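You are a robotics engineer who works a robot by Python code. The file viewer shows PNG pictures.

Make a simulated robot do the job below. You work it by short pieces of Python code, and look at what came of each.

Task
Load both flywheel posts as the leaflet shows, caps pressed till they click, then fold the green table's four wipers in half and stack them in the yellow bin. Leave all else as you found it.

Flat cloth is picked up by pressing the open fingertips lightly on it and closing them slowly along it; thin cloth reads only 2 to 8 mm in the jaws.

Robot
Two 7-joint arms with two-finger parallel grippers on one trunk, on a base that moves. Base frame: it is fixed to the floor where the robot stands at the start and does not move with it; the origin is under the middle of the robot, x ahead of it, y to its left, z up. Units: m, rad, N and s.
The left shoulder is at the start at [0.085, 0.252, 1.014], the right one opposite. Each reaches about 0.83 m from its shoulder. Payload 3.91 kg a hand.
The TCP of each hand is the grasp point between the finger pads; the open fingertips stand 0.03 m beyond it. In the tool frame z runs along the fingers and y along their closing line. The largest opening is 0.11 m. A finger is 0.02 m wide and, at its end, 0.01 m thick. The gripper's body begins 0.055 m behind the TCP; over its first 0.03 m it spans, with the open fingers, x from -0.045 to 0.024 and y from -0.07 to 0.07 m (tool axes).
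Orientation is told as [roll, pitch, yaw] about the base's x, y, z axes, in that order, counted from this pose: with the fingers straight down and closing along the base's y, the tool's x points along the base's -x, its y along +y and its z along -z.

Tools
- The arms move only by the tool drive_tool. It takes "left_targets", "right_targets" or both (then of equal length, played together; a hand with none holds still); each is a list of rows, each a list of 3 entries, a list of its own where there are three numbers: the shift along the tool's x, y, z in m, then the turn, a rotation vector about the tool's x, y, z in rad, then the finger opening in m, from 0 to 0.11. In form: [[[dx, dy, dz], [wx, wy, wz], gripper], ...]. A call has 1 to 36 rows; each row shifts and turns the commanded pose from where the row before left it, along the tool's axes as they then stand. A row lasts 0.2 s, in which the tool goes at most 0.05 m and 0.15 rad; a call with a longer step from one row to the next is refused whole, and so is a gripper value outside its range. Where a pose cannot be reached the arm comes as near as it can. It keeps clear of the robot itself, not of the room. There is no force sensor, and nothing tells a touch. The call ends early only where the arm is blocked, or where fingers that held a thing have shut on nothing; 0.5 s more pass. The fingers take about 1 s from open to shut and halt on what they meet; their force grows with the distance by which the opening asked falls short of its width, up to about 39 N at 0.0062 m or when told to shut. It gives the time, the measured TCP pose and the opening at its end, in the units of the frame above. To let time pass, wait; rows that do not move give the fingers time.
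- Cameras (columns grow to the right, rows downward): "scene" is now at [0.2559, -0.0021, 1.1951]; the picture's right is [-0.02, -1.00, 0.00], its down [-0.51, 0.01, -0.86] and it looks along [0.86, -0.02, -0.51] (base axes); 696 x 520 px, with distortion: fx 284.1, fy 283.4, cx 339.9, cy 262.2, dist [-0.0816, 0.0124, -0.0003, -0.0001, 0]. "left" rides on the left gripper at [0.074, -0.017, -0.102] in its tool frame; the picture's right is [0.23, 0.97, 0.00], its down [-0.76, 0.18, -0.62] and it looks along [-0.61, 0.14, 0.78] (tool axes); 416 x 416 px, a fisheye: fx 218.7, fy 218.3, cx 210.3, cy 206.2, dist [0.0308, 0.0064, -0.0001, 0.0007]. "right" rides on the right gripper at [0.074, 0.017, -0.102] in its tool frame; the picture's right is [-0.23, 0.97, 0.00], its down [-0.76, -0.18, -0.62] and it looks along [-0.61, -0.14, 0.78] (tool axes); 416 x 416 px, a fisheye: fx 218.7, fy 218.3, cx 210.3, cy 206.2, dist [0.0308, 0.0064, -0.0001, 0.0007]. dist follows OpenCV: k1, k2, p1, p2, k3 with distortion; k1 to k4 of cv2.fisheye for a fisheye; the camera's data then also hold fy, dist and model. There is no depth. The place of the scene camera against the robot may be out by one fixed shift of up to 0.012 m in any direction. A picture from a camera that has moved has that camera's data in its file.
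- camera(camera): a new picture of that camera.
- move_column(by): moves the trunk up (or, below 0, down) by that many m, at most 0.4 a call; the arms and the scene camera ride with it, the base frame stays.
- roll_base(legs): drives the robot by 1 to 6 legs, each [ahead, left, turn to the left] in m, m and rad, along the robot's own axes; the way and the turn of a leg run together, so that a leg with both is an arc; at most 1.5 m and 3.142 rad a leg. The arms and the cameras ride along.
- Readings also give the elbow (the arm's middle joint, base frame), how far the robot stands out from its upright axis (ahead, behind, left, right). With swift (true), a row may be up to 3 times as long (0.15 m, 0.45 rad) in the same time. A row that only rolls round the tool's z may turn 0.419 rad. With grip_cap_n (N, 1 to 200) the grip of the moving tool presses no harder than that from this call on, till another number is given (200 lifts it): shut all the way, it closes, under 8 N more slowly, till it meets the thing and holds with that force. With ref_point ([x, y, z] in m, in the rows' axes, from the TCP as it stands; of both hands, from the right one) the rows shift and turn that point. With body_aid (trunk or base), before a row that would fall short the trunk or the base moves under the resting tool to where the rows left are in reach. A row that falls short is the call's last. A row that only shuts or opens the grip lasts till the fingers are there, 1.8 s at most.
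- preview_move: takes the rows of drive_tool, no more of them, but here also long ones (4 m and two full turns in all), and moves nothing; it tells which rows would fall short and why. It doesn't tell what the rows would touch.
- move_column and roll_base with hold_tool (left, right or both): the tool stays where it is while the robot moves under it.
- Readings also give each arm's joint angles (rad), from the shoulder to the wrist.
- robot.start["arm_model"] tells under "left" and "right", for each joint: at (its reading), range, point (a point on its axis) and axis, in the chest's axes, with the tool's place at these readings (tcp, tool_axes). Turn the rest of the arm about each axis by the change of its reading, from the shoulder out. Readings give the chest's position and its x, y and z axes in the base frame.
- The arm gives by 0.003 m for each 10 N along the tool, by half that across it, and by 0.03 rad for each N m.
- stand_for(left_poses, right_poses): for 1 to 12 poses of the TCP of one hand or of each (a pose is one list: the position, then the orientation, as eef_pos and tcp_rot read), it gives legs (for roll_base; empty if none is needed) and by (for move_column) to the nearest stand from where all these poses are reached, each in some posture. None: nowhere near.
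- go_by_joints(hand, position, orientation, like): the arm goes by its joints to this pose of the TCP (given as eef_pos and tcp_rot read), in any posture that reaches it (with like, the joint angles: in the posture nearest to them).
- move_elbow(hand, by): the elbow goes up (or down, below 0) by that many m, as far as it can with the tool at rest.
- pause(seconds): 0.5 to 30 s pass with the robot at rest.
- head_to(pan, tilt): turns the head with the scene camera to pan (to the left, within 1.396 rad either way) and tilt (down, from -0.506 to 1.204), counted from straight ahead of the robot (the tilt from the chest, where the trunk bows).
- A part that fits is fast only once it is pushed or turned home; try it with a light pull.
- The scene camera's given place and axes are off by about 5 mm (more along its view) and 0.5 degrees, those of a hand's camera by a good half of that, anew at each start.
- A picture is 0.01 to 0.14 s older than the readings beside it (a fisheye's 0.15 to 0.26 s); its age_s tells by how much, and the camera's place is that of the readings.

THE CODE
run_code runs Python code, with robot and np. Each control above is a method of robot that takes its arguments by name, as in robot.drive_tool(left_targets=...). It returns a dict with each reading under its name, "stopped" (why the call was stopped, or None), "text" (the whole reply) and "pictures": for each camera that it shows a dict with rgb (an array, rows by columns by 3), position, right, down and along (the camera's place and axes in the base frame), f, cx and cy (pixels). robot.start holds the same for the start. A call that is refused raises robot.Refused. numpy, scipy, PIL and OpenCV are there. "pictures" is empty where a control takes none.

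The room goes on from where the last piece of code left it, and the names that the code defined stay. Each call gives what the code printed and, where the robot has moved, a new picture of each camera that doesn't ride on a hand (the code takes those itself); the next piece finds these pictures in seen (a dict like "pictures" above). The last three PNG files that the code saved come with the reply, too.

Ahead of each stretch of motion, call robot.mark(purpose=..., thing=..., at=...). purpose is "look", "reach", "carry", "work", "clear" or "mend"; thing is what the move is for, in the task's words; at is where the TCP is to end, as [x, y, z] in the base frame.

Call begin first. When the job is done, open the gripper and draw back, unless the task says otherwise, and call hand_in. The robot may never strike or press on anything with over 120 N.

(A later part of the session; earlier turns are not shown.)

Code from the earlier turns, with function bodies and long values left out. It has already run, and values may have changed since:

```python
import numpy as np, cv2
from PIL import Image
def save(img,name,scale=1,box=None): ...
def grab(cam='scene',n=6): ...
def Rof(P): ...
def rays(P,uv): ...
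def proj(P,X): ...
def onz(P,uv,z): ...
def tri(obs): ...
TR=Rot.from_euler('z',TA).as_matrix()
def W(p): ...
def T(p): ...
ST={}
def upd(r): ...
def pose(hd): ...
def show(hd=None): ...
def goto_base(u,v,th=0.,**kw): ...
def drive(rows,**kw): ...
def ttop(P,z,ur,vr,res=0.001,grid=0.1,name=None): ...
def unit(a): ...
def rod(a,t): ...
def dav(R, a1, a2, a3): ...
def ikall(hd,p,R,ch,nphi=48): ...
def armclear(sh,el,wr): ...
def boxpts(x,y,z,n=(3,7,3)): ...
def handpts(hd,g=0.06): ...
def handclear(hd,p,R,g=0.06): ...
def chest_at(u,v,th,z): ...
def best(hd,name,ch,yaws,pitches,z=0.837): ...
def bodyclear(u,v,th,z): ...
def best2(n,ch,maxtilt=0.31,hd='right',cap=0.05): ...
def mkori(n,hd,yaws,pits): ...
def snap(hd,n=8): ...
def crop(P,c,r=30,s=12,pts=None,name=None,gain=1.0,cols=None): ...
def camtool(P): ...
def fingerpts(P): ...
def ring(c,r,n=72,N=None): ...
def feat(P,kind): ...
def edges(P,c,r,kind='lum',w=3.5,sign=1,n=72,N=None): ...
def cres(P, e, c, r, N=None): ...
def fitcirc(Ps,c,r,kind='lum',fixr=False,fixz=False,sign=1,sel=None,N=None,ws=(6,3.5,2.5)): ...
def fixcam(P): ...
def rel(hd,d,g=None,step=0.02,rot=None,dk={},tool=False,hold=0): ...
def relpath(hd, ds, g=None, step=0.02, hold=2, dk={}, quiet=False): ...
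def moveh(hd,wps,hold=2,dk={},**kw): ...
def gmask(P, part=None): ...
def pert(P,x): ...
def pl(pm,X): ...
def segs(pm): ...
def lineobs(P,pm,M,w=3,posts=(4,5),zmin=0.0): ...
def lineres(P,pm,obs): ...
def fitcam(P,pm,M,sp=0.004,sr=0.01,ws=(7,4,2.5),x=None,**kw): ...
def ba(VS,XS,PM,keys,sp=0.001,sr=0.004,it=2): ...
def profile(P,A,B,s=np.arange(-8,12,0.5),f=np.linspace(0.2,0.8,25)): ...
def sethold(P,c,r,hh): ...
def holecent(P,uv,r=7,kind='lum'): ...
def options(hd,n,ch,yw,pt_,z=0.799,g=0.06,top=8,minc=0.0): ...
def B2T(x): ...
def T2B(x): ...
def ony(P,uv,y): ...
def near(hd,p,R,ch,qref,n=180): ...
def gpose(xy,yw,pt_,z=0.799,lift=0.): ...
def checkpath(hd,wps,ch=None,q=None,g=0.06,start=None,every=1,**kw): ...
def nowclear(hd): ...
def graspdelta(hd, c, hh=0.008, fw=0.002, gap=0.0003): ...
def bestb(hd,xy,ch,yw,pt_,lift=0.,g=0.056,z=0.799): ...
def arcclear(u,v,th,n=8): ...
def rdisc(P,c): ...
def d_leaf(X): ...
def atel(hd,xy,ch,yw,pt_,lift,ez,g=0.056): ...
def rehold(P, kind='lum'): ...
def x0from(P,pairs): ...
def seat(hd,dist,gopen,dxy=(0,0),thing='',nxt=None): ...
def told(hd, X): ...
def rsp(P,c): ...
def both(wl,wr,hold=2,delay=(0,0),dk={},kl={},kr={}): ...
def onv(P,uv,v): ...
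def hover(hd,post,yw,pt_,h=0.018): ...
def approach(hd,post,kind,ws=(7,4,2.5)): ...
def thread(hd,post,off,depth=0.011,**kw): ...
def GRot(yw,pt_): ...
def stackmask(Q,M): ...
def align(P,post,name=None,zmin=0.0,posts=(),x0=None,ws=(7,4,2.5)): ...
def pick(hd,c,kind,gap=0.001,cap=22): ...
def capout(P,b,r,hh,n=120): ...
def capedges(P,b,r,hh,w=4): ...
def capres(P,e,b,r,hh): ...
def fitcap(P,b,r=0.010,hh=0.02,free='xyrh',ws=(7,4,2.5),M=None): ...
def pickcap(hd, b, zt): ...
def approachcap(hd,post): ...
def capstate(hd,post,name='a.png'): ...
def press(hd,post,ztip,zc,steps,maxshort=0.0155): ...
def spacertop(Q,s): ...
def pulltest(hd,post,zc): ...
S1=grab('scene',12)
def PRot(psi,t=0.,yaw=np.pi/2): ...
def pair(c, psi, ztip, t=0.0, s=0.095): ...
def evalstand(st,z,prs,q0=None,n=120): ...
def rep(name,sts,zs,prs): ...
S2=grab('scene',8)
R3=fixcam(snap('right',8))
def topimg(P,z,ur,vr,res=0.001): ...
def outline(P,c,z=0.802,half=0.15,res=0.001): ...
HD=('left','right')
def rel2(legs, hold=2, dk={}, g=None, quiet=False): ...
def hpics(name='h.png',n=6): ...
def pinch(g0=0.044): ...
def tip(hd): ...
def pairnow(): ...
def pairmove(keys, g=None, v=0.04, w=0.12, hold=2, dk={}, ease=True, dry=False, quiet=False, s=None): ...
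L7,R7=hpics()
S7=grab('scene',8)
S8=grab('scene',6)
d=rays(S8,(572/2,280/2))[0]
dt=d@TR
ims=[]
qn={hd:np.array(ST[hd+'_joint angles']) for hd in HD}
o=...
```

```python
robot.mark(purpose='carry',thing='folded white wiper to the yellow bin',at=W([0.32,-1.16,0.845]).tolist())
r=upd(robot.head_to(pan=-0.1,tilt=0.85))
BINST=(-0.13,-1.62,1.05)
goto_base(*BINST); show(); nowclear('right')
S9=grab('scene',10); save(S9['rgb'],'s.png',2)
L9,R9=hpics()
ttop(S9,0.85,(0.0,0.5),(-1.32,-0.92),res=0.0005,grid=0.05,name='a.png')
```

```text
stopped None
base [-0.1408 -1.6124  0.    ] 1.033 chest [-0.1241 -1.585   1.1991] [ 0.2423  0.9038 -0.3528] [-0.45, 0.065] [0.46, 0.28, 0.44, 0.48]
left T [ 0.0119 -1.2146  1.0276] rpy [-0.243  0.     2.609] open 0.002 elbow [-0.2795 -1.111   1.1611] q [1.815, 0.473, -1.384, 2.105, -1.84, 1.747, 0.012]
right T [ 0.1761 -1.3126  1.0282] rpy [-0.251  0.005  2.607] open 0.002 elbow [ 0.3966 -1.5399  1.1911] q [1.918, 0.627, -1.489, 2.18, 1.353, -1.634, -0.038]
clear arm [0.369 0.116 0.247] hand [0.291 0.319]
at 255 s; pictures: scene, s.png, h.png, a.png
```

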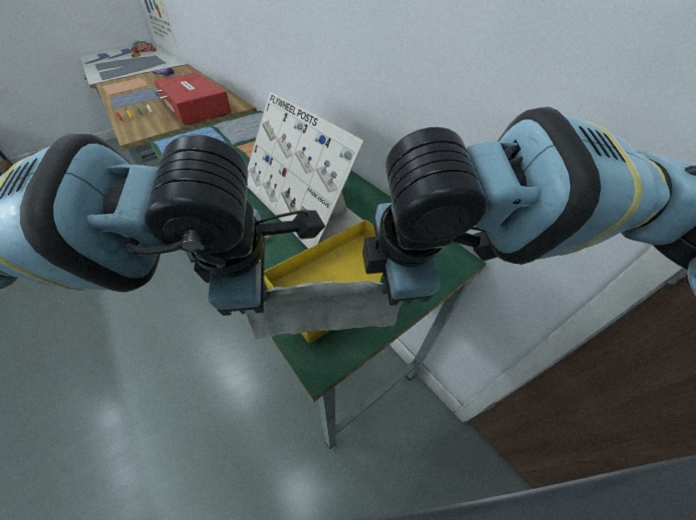

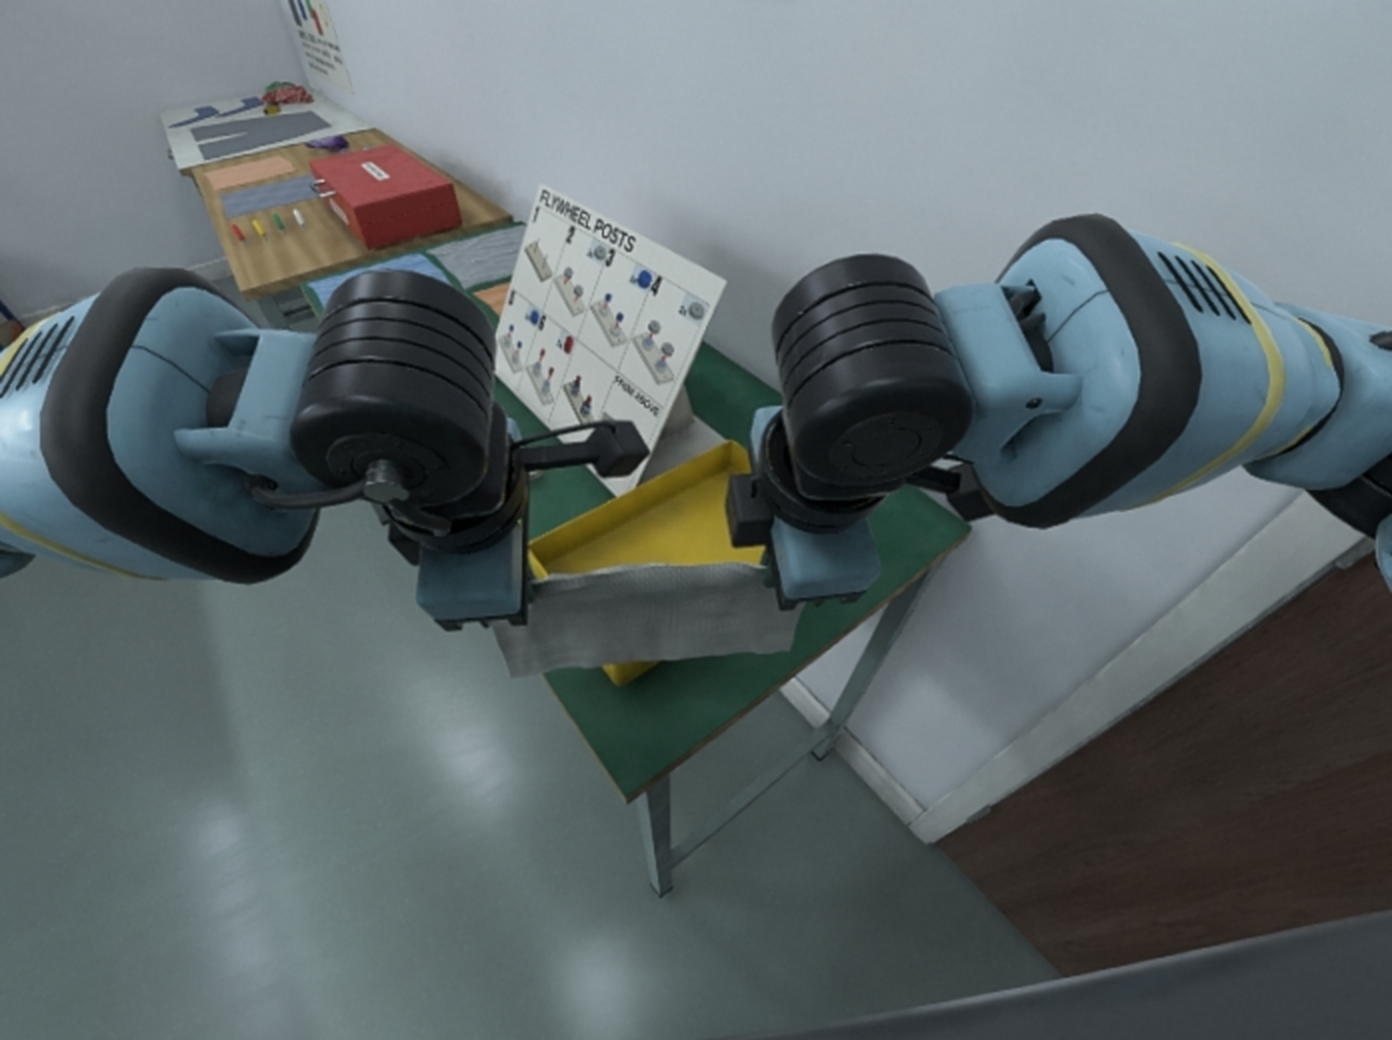

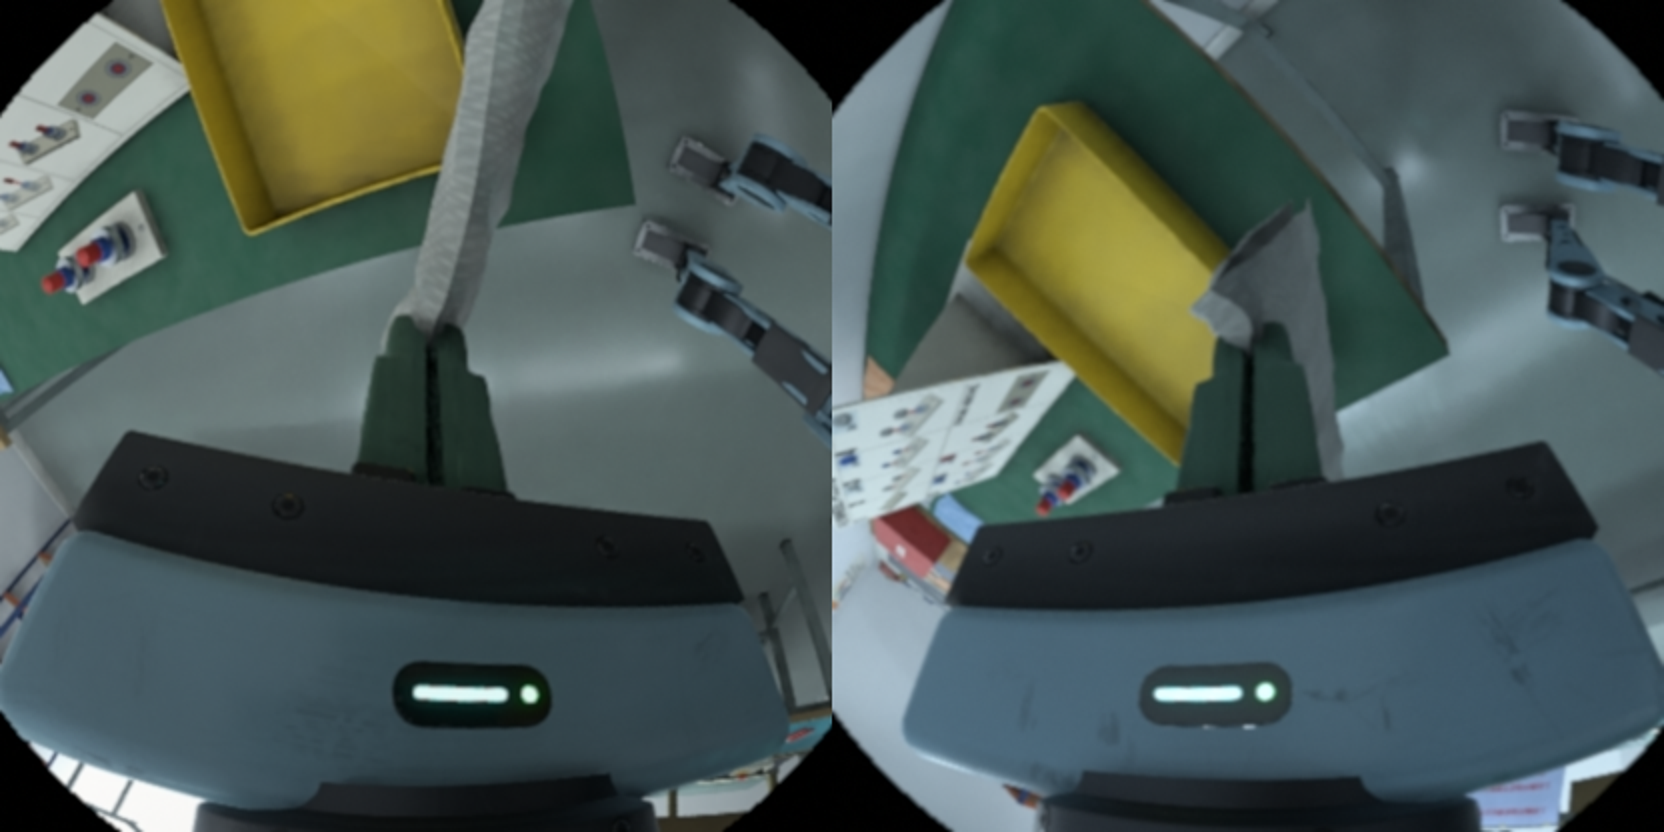

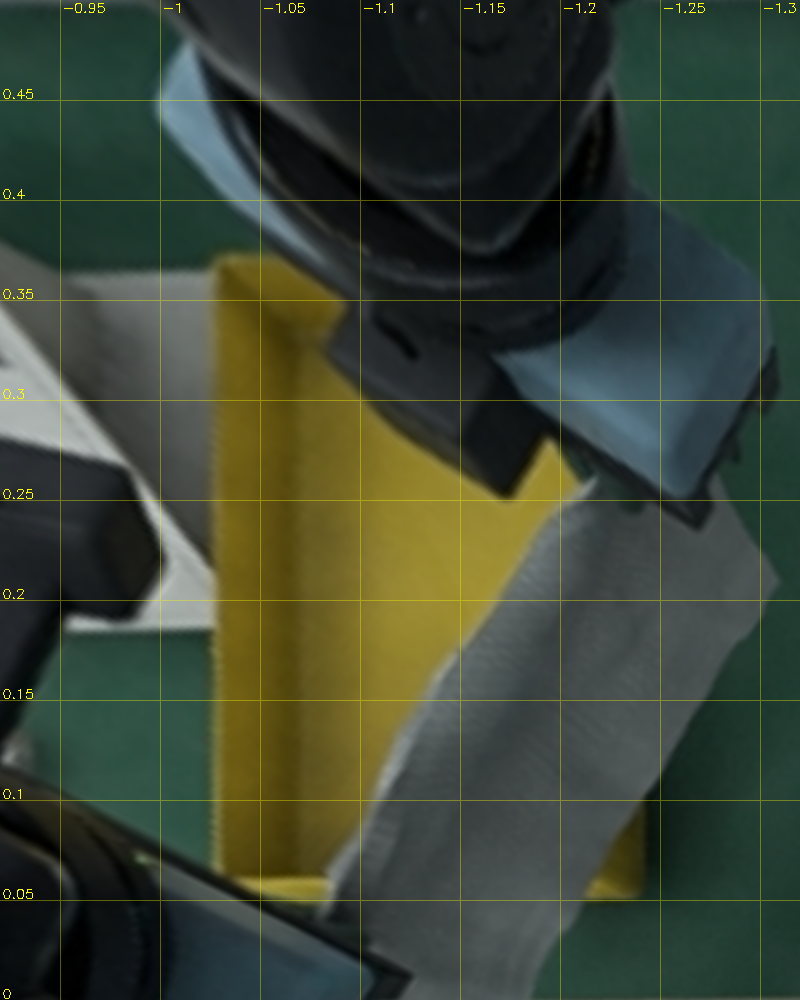

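```python
from scipy.optimize import least_squares
def binpts(P):
    im=cv2.resize(P['rgb'],None,fx=3,fy=3,interpolation=cv2.INTER_CUBIC).astype(np.float32); r,g,b=im[...,0],im[...,1],im[...,2]
    s=(r-b); yel=((r-b)>0.28*(r+1))&(r>0.72*g)&(r<1.35*g)&(r>35)&(b<0.6*g); grn=(g>1.25*r)&(g>b*1.05)&(g>25)
    yel=cv2.morphologyEx(yel.astype(np.uint8),cv2.MORPH_OPEN,np.ones((5,5),np.uint8))
    cs,_=cv2.findContours(yel,cv2.RETR_EXTERNAL,cv2.CHAIN_APPROX_NONE); gd=cv2.distanceTransform((~grn).astype(np.uint8),cv2.DIST_L2,3)
    sm=cv2.GaussianBlur(yel.astype(np.float32),(0,0),4); gy,gx=np.gradient(sm); out=[]
    from scipy.ndimage import map_coordinates as mc
    for c in cs:
        if cv2.contourArea(c)<300: continue
        for x,y in c[::6,0]:
            if gd[y,x]>5: continue
            n=-np.array([gx[y,x],gy[y,x]]); n/=np.linalg.norm(n)+1e-9; ts=np.arange(-6,9.1,0.5); pr_=mc(r,[y+n[1]*ts,x+n[0]*ts],order=1,mode='nearest')
            hi,lo=pr_[:8].max(),pr_[-5:].mean()
            if hi-lo<18: continue
            k=np.where(pr_>(hi+lo)/2)[0][-1]; q=np.array([x,y])+n*(ts[k]+0.25); out.append((q+0.5)/3-0.5)
    return np.array(out).reshape(-1,2)
BINS=[0.158,0.096,0.850]
def binres(P,uv,x,sz):
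    A=T(np.atleast_2d(onz(P,uv,sz[2])))[:,:2]; B=T(np.atleast_2d(onz(P,uv,sz[2]-0.051)))[:,:2]; f=np.linspace(0,1,21)[:,None,None]
    X=A+(B-A)*f-x[:2]; c,s=np.cos(x[2]),np.sin(x[2]); a=np.abs(X[...,0]*c+X[...,1]*s)-sz[0]+0.005; b=np.abs(-X[...,0]*s+X[...,1]*c)-sz[1]+0.005
    return (np.hypot(np.maximum(a,0),np.maximum(b,0))+np.minimum(np.maximum(a,b),0)-0.005).min(0)
def fitbin(P,x0=(0.22,-1.13,0.),free=False,draw=None):
    uv=binpts(P); x=np.array(x0,float); uv=uv[np.abs(binres(P,uv,x,BINS))<0.035]
    if len(uv)<8: return None
    fn=(lambda y:np.r_[binres(P,uv,y,y[3:]),0.02*(y[:3]-x0),0.05*(y[3:]-BINS)]) if free else (lambda y:np.r_[binres(P,uv,y,BINS),0.02*(y-x0)])
    y=np.r_[x,BINS] if free else x
    for fs in(0.01,0.002): s=least_squares(fn,y,loss='cauchy',f_scale=fs,x_scale=0.01); y=s.x
    e=s.fun[:len(uv)]; print('bin',np.round(y,4),'n',len(uv),'inl',int((np.abs(e)<0.002).sum()),'med',round(np.median(np.abs(e))*1e3,2))
    if draw is not None:
        im=cv2.resize(P['rgb'],None,fx=2,fy=2,interpolation=cv2.INTER_CUBIC); sz=y[3:] if free else BINS; c,s_=np.cos(y[2]),np.sin(y[2])
        t=np.linspace(-1,1,25); E=np.r_[np.c_[t,t*0+1],np.c_[t,t*0-1],np.c_[t*0+1,t],np.c_[t*0-1,t]]*sz[:2]
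        for p in proj(P,W(np.c_[y[0]+E[:,0]*c-E[:,1]*s_,y[1]+E[:,0]*s_+E[:,1]*c,np.full(100,sz[2])])): cv2.circle(im,(int(p[0]*2+0.5),int(p[1]*2+0.5)),1,(255,0,0),-1)
        for p in uv: cv2.circle(im,(int(p[0]*2+0.5),int(p[1]*2+0.5)),1,(0,255,255),-1)
        draw.append(im[:832,:832] if im.shape[1]<900 else im[100:932,250:1082])
    return y
dr=[]
for P in(S1,S2,S9,L9,R9):
    fitbin(P,free=True); fitbin(P,draw=dr)
Image.fromarray(np.hstack(dr[2:])).save('a.png')
```

```text
bin [ 0.2421 -1.1513  0.0138  0.167   0.102   0.8312] n 204 inl 203 med 0.26
bin [ 0.2238 -1.1322  0.0147] n 204 inl 196 med 0.57
bin [ 0.2308 -1.1348  0.0119  0.1602  0.0978  0.8381] n 147 inl 145 med 0.3
bin [ 0.222  -1.1273  0.0153] n 147 inl 124 med 0.74
bin [ 0.214  -1.1255  0.0024  0.1552  0.0955  0.8552] n 39 inl 39 med 0.25
bin [ 0.2167 -1.1209  0.0113] n 39 inl 38 med 0.46
bin [ 0.225  -1.1388  0.0057  0.1572  0.0922  0.8554] n 91 inl 91 med 0.14
bin [ 0.2258 -1.1379  0.0084] n 91 inl 82 med 0.17
bin [ 0.2327 -1.1254 -0.0104  0.1516  0.097   0.8401] n 114 inl 109 med 0.26
bin [ 0.2201 -1.1335  0.011 ] n 114 inl 89 med 0.83
at 255 s; pictures: none, as the robot has not moved
```

```python
PS_=np.pi/2+0.01
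rows=pairmove([(0.223,-1.095,0.995,PS_,0.5,0.03),(0.223,-1.066,0.925,PS_,0.52,0.02),(0.223,-1.13,0.868,PS_,0.45,0.015),(0.223,-1.182,0.815,PS_,0.3,0.015)],dry=True)
for t in(0.45,0.5,0.55,0.6):
    for v in(-1.058,-1.066): print(t,v,[np.round(handclear('right',*pair((0.223,v),PS_,z,t)['right'],0.005)[0],3) for z in(0.97,0.94,0.92,0.9)])
```

```text
left 27 min hand leaf/wall, arm leaf/wall, joint [0.129 0.344 0.233 0.394 0.195] [ 1.6   0.08 -1.65  1.42 -2.17  1.53  0.39]
right 27 min hand leaf/wall, arm leaf/wall, joint [0.03  0.152 0.126 0.114 0.367] [ 1.59  0.58 -1.54  1.4   1.22 -1.08 -1.25]
every row is in reach
0.45 -1.058 [np.float64(0.024), np.float64(0.015), np.float64(0.01), np.float64(0.012)]
0.45 -1.066 [np.float64(0.032), np.float64(0.021), np.float64(0.018), np.float64(0.019)]
0.5 -1.058 [np.float64(0.024), np.float64(0.02), np.float64(0.015), np.float64(0.016)]
0.5 -1.066 [np.float64(0.032), np.float64(0.026), np.float64(0.023), np.float64(0.024)]
0.55 -1.058 [np.float64(0.025), np.float64(0.024), np.float64(0.021), np.float64(0.021)]
0.55 -1.066 [np.float64(0.032), np.float64(0.032), np.float64(0.029), np.float64(0.029)]
0.6 -1.058 [np.float64(0.025), np.float64(0.026), np.float64(0.026), np.float64(0.027)]
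0.6 -1.066 [np.float64(0.033), np.float64(0.033), np.float64(0.034), np.float64(0.035)]
at 255 s; pictures: scene
```

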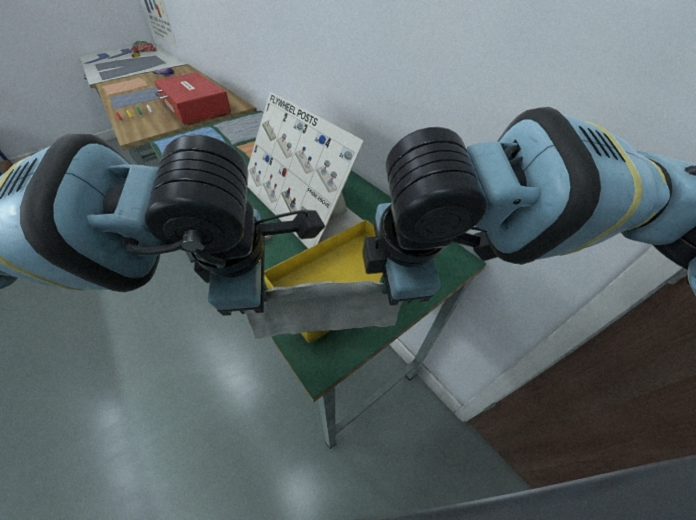

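```python
pairmove([(0.21,-1.125,1.0,PS_-0.06,0.5,0.033),(0.223,-1.095,0.975,PS_,0.55,0.02)],hold=3)
nowclear('right')
L10,R10=hpics(n=8); S10=grab('scene',8); save(S10['rgb'],'s.png',5,(220,130,460,370))
dr=[]
for P in(S10,L10,R10): fitbin(P,x0=(0.223,-1.134,0.01),draw=dr)
Image.fromarray(np.hstack(dr[1:])).save('a.png')
print(tip('left'),tip('right'))
```

```text
left T [ 0.1276 -1.1124  0.9999] rpy [-0.548 -0.004 -3.137] open 0.002 elbow [-0.1731 -1.1454  1.1749] q [1.88, 0.138, -1.597, 1.478, -2.138, 1.703, 0.29]
right T [ 0.3196 -1.1096  0.9997] rpy [-0.553 -0.002 -3.131] open 0.002 elbow [ 0.3776 -1.5126  1.156 ] q [1.798, 0.522, -1.449, 1.351, 1.288, -1.07, -1.26]
clear arm [0.169 0.135 0.224] hand [0.062 0.151]
bin [ 0.2163 -1.1224  0.0047] n 107 inl 103 med 0.32
bin [ 0.2282 -1.133   0.0009] n 109 inl 109 med 0.07
bin [ 0.2267 -1.1289 -0.0026] n 175 inl 175 med 0.14
[ 0.1274 -1.0968  0.9743] [ 0.3193 -1.0938  0.9742]
at 259 s; pictures: scene, h.png, s.png, a.png
```

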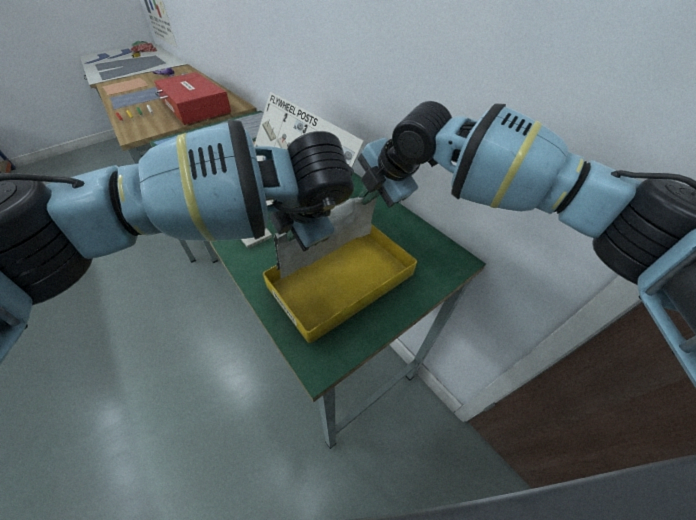

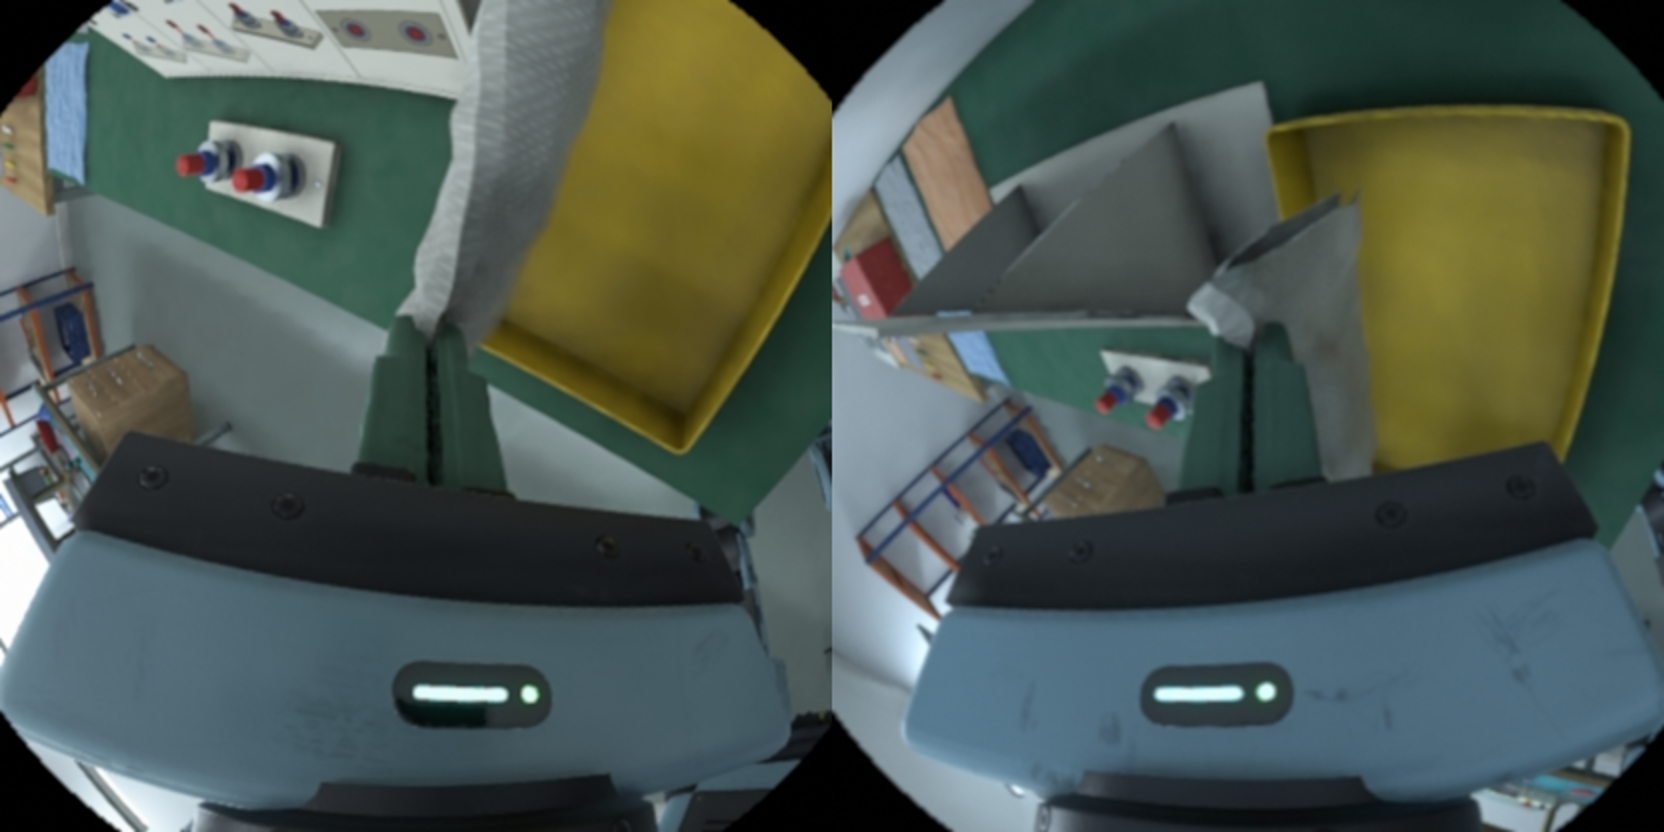

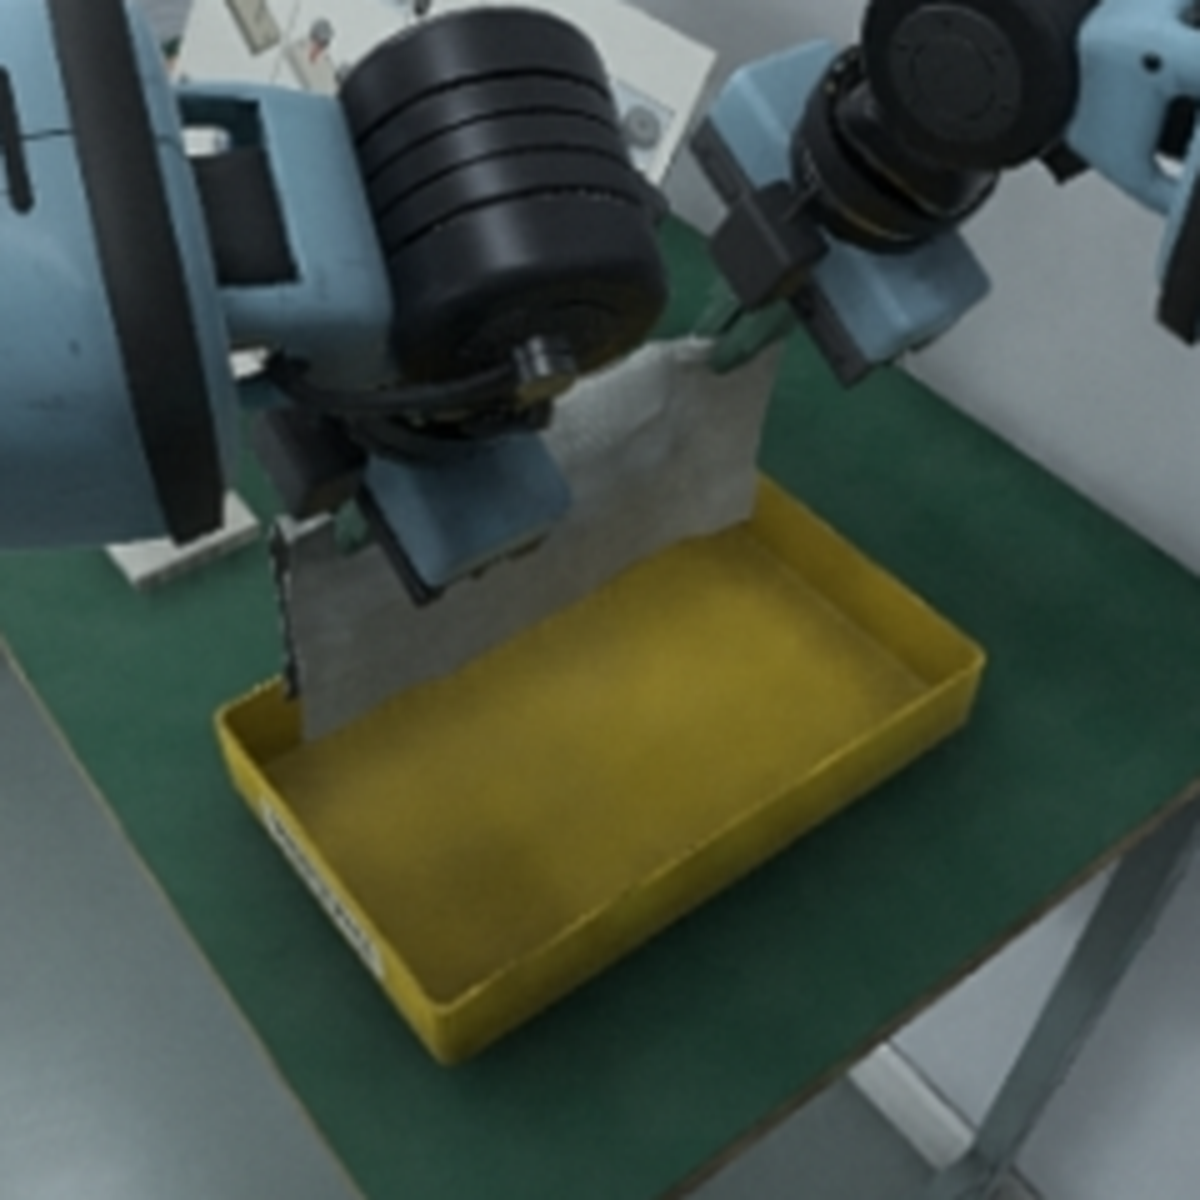

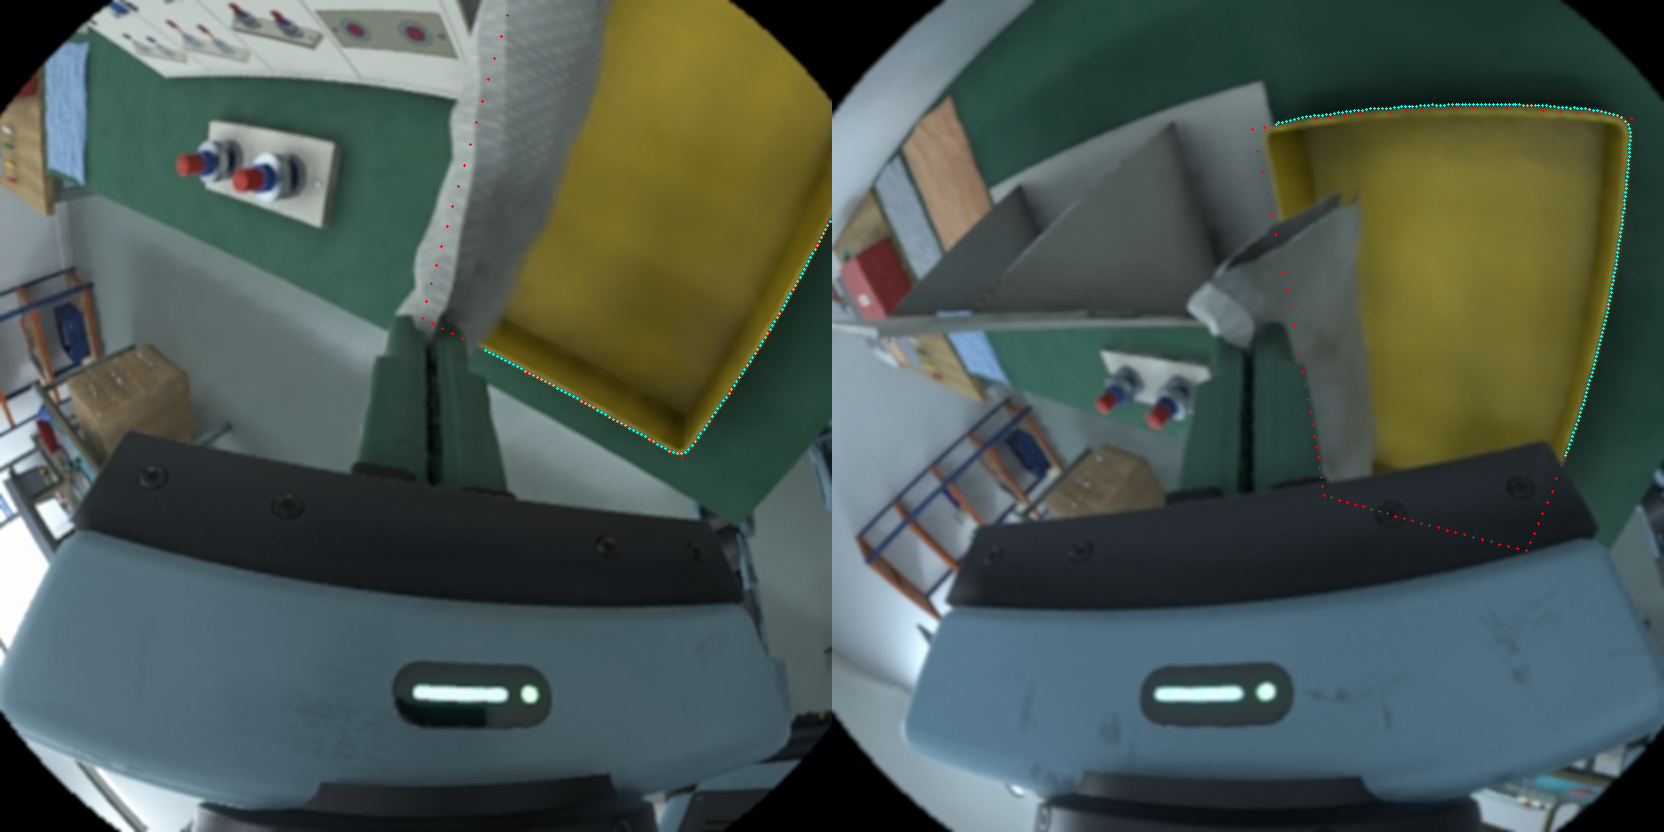

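```python
def q2(x,y,right=False): return ((x-(832 if right else 0)+0.5)/2-0.5,(y+0.5)/2-0.5)
def q5(x,y): return (220+(x+0.5)/5-0.5,130+(y+0.5)/5-0.5)
def tr(nm,obs):
    X,e=tri(obs); print(nm,T(X),e); return T(X)
tr('back-left rim',[(R9,q2(966,263,1)),(R10,q2(1267,129,1))])
tr('back-right rim',[(R9,q2(1038,106,1)),(R10,q2(1631,117,1))])
tr('foot corner',[(R9,q2(968,243,1)),(R10,q2(1262,82,1))])
tr('hem near right',[(S10,q5(752,520)),(R10,q2(1360,190,1))])
for nm,p in(('near',q2(1360,190,1)),('far',q2(1339,194,1))): print(nm,[T(onz(R10,p,z)) for z in(0.855,0.86)])
print('hem near left',[T(onz(S10,q5(303,743),z)) for z in(0.855,0.86)],'far left',[T(onz(S10,q5(292,700),z)) for z in(0.855,0.86)])
print('bin corners scene',[T(onz(S10,q5(*p),0.85)) for p in((213,714),(443,1010),(988,657))])
print('left cam near-left corner',T(onz(L10,q2(682,457),0.85)),'hem',[T(onz(L10,q2(*p),0.858)) for p in((484,343),(560,190),(605,40))])
print('leaflet corner',T(onz(L10,q2(457,98),0.803)),T(onz(L9,q2(190,93),0.803)))
```

```text
back-left rim [ 0.3829 -1.0322  0.8331] [array([ 0. , -0.2]), array([-0.2,  0.2])]
back-right rim [ 0.383  -1.2253  0.8433] [array([-0.4, -1.2]), array([-1.4,  1.5])]
foot corner [ 0.4135 -1.0122  0.7935] [array([-0. , -0.8]), array([-0.7,  1. ])]
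hem near right [ 0.3425 -1.0866  0.8524] [array([1.7, 1.4]), array([-4.6,  2.3])]
near [array([ 0.3455, -1.0932,  0.855 ]), array([ 0.3466, -1.0951,  0.86  ])]
far [array([ 0.3437, -1.081 ,  0.855 ]), array([ 0.3448, -1.0831,  0.86  ])]
hem near left [array([ 0.0834, -1.0731,  0.855 ]), array([ 0.0822, -1.077 ,  0.86  ])] far left [array([ 0.0915, -1.0478,  0.855 ]), array([ 0.0902, -1.052 ,  0.86  ])]
bin corners scene [array([ 0.0592, -1.0292,  0.85  ]), array([ 0.064 , -1.2195,  0.85  ]), array([ 0.3727, -1.2184,  0.85  ])]
left cam near-left corner [ 0.0712 -1.2285  0.85  ] hem [array([ 0.0784, -1.086 ,  0.858 ]), array([ 0.1811, -1.0972,  0.858 ]), array([ 0.2644, -1.0941,  0.858 ])]
leaflet corner [ 0.216  -0.9962  0.803 ] [ 0.2105 -1.0067  0.803 ]
at 259 s; pictures: none, as the robot has not moved
```

```python
PS_=np.pi/2+0.002
pairmove([(0.229,-1.066,0.935,PS_,0.55,0.016),(0.229,-1.066,0.926,PS_,0.55,0.008),(0.229,-1.078,0.916,PS_,0.53,0.01),(0.229,-1.125,0.872,PS_,0.45,0.013)],hold=2)
nowclear('right')
L11,R11=hpics(n=8); S11=grab('scene',8); save(S11['rgb'],'s.png',6,(240,170,440,360))
```

```text
left T [ 0.134  -1.1386  0.8996] rpy [-0.454  0.004 -3.14 ] open 0.002 elbow [-0.1642 -1.1585  1.1179] q [1.721, 0.098, -1.658, 1.41, -2.196, 1.576, 0.337]
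right T [ 0.3247 -1.1389  0.8995] rpy [-0.45   0.003 -3.137] open 0.002 elbow [ 0.3765 -1.5227  1.1171] q [1.679, 0.538, -1.525, 1.337, 1.241, -1.005, -1.26]
clear arm [0.16  0.135 0.149] hand [0.079 0.147]
at 262 s; pictures: scene, h.png, s.png
```

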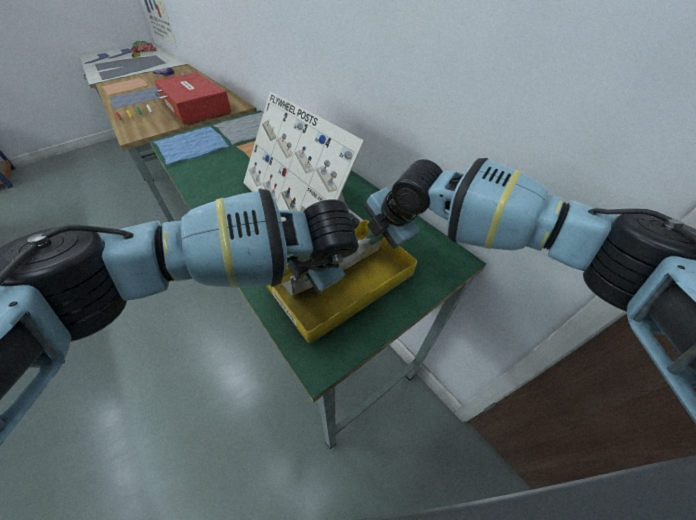

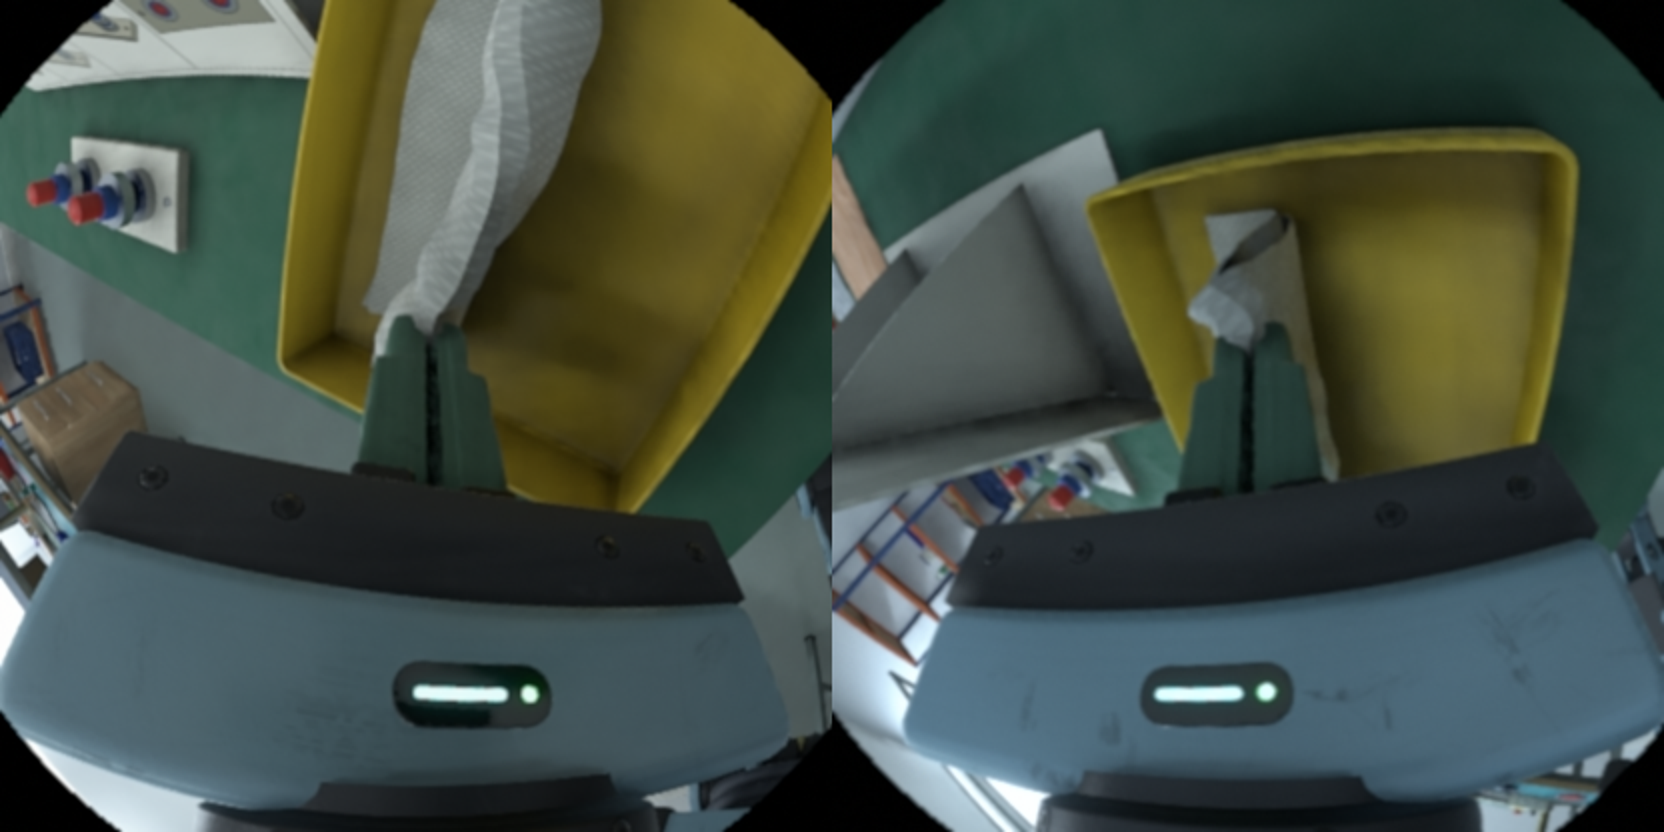

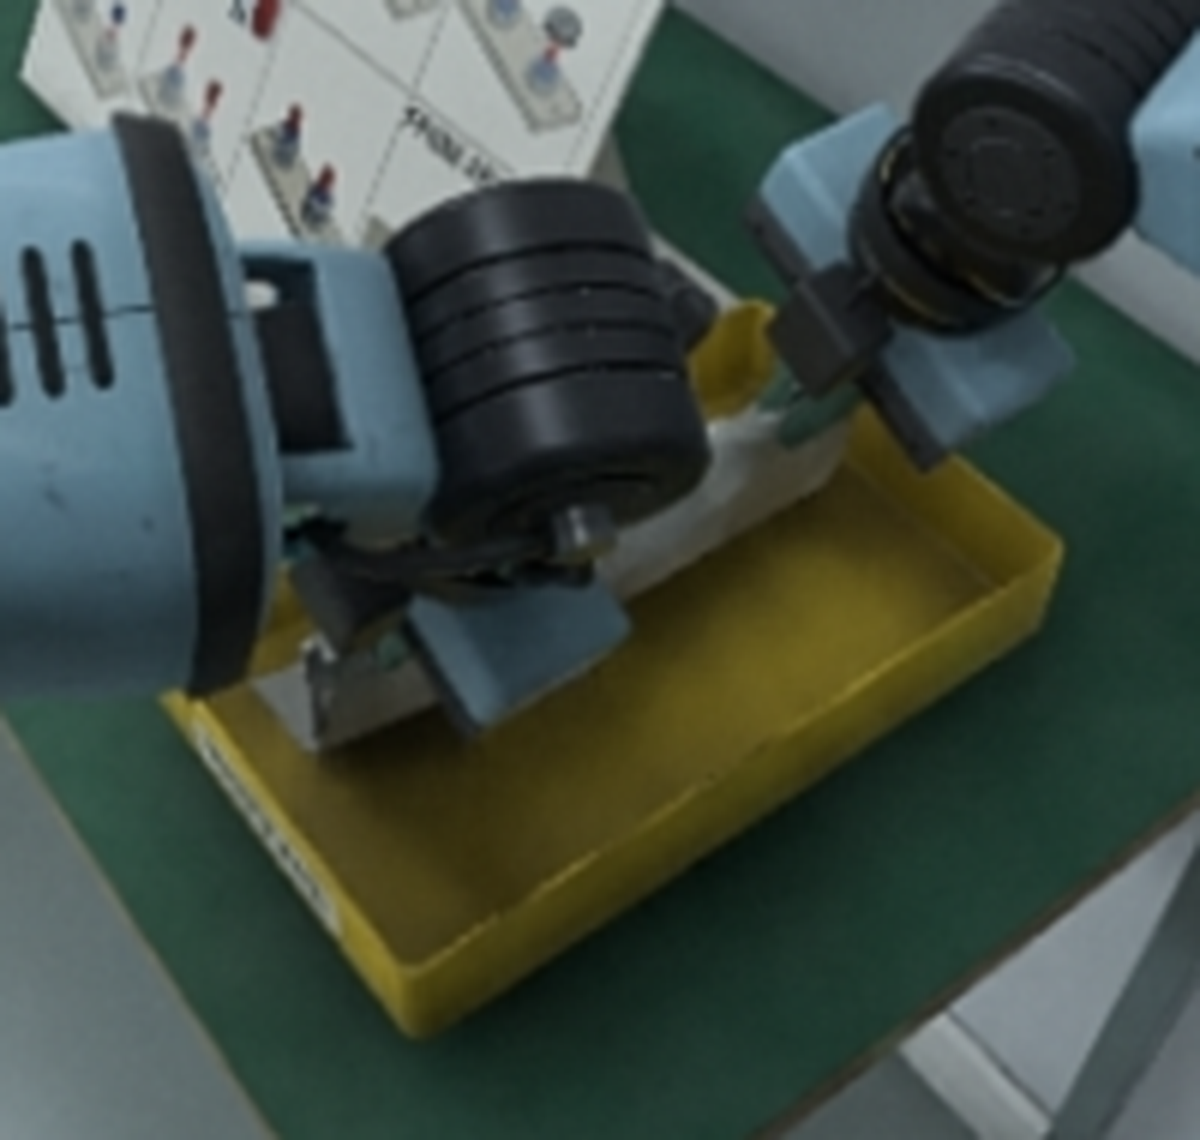

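```python
print('hem',T(onz(R11,q2(1206,215,1),0.804)),T(onz(L11,q2(364,305),0.804)),T(onz(L11,q2(400,130),0.804)))
print('floor corners',T(onz(R11,q2(1155,195,1),0.801)),T(onz(L11,q2(335,333),0.801)),T(onz(L11,q2(620,472),0.801)))
pairmove([(0.229,-1.165,0.835,PS_,0.36,0.013),(0.229,-1.183,0.816,PS_,0.3,0.009)],hold=2)
L12,R12=hpics(n=8); print(tip('left'),tip('right'))
```

```text
hem [ 0.3577 -1.0738  0.804 ] [ 0.1021 -1.0643  0.804 ] [ 0.1967 -1.0637  0.804 ]
floor corners [ 0.3723 -1.0442  0.801 ] [ 0.0754 -1.0468  0.801 ] [ 0.0745 -1.2278  0.801 ]
left T [ 0.1342 -1.1916  0.8445] rpy [-0.302 -0.001 -3.134] open 0.002 elbow [-0.1595 -1.1744  1.0831] q [1.604, 0.059, -1.658, 1.393, -2.161, 1.524, 0.377]
right T [ 0.3243 -1.1917  0.8452] rpy [-0.3    -0.002   3.1392] open 0.002 elbow [ 0.3828 -1.5412  1.103 ] q [1.625, 0.588, -1.592, 1.395, 1.251, -1.054, -1.237]
[ 0.1341 -1.1827  0.8159] [ 0.3243 -1.1828  0.8165]
at 265 s; pictures: scene, h.png
```

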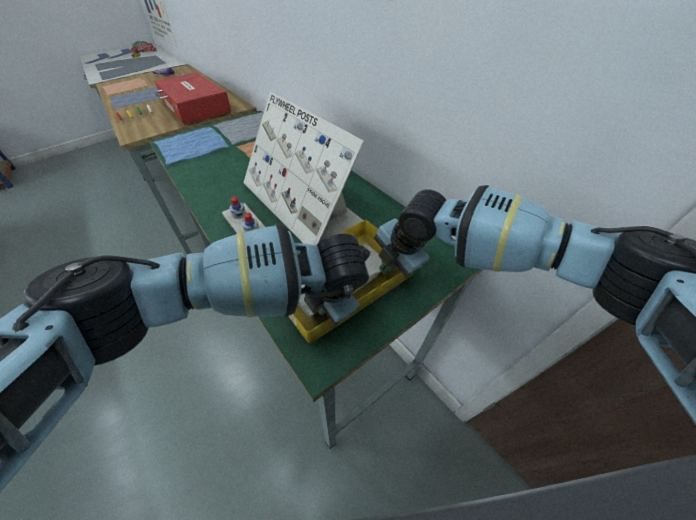

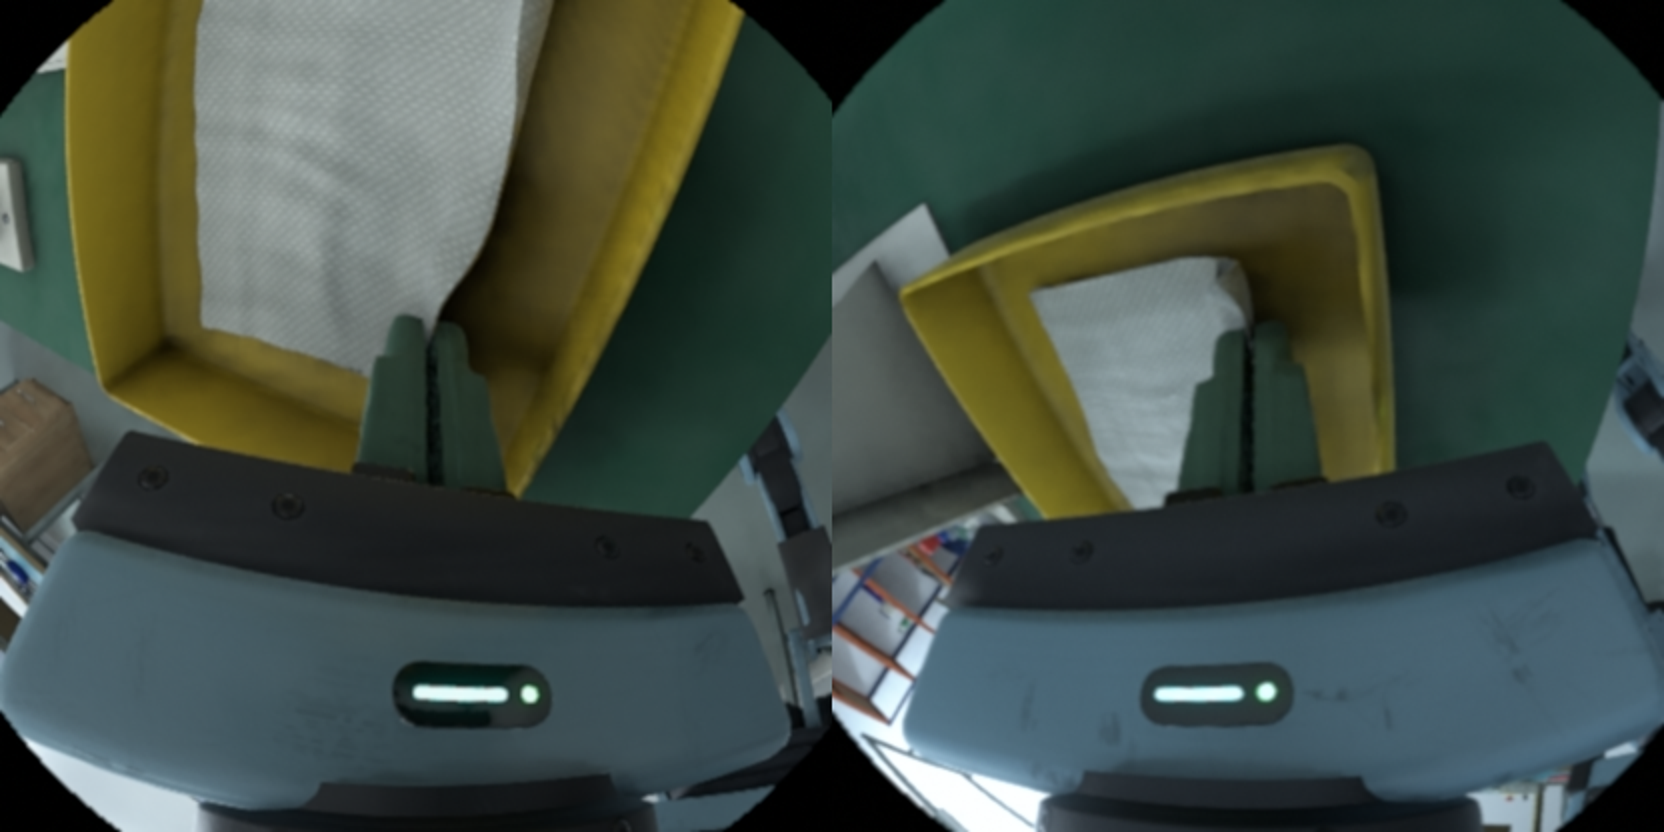

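```python
robot.mark(purpose='clear',thing='folded white wiper in the yellow bin',at=W([0.31,-1.19,0.95]).tolist())
drive({hd:[[[0,0,0],[0,0,0],0.022]] for hd in HD})
c,psi,s=pairnow()
pairmove([(c[0],c[1]-0.002,0.85,psi,0.27,0.014),(c[0]-0.015,c[1]-0.005,0.92,psi-0.05,0.2,0.03)],hold=2,g=0.03)
L13,R13=hpics(n=8); S13=grab('scene',8); save(S13['rgb'],'s.png',6,(240,170,440,360))
ims=[topimg(P,0.806,(0.03,0.42),(-1.27,-1.0),0.0005)[0] for P in(S13,L13,R13)]
Image.fromarray(np.hstack(ims)).save('a.png')
```

```text
left T [ 0.1191 -1.1885  0.9494] rpy [-0.194   0.002   3.0902] open 0.0293 elbow [-0.1819 -1.1471  1.1312] q [1.74, 0.159, -1.503, 1.552, -1.946, 1.66, 0.29]
right T [ 0.309  -1.1982  0.9496] rpy [-0.194   0.002   3.0902] open 0.0293 elbow [ 0.3886 -1.5312  1.155 ] q [1.799, 0.588, -1.543, 1.494, 1.384, -1.342, -1.141]
at 267 s; pictures: scene, h.png, s.png, a.png
```

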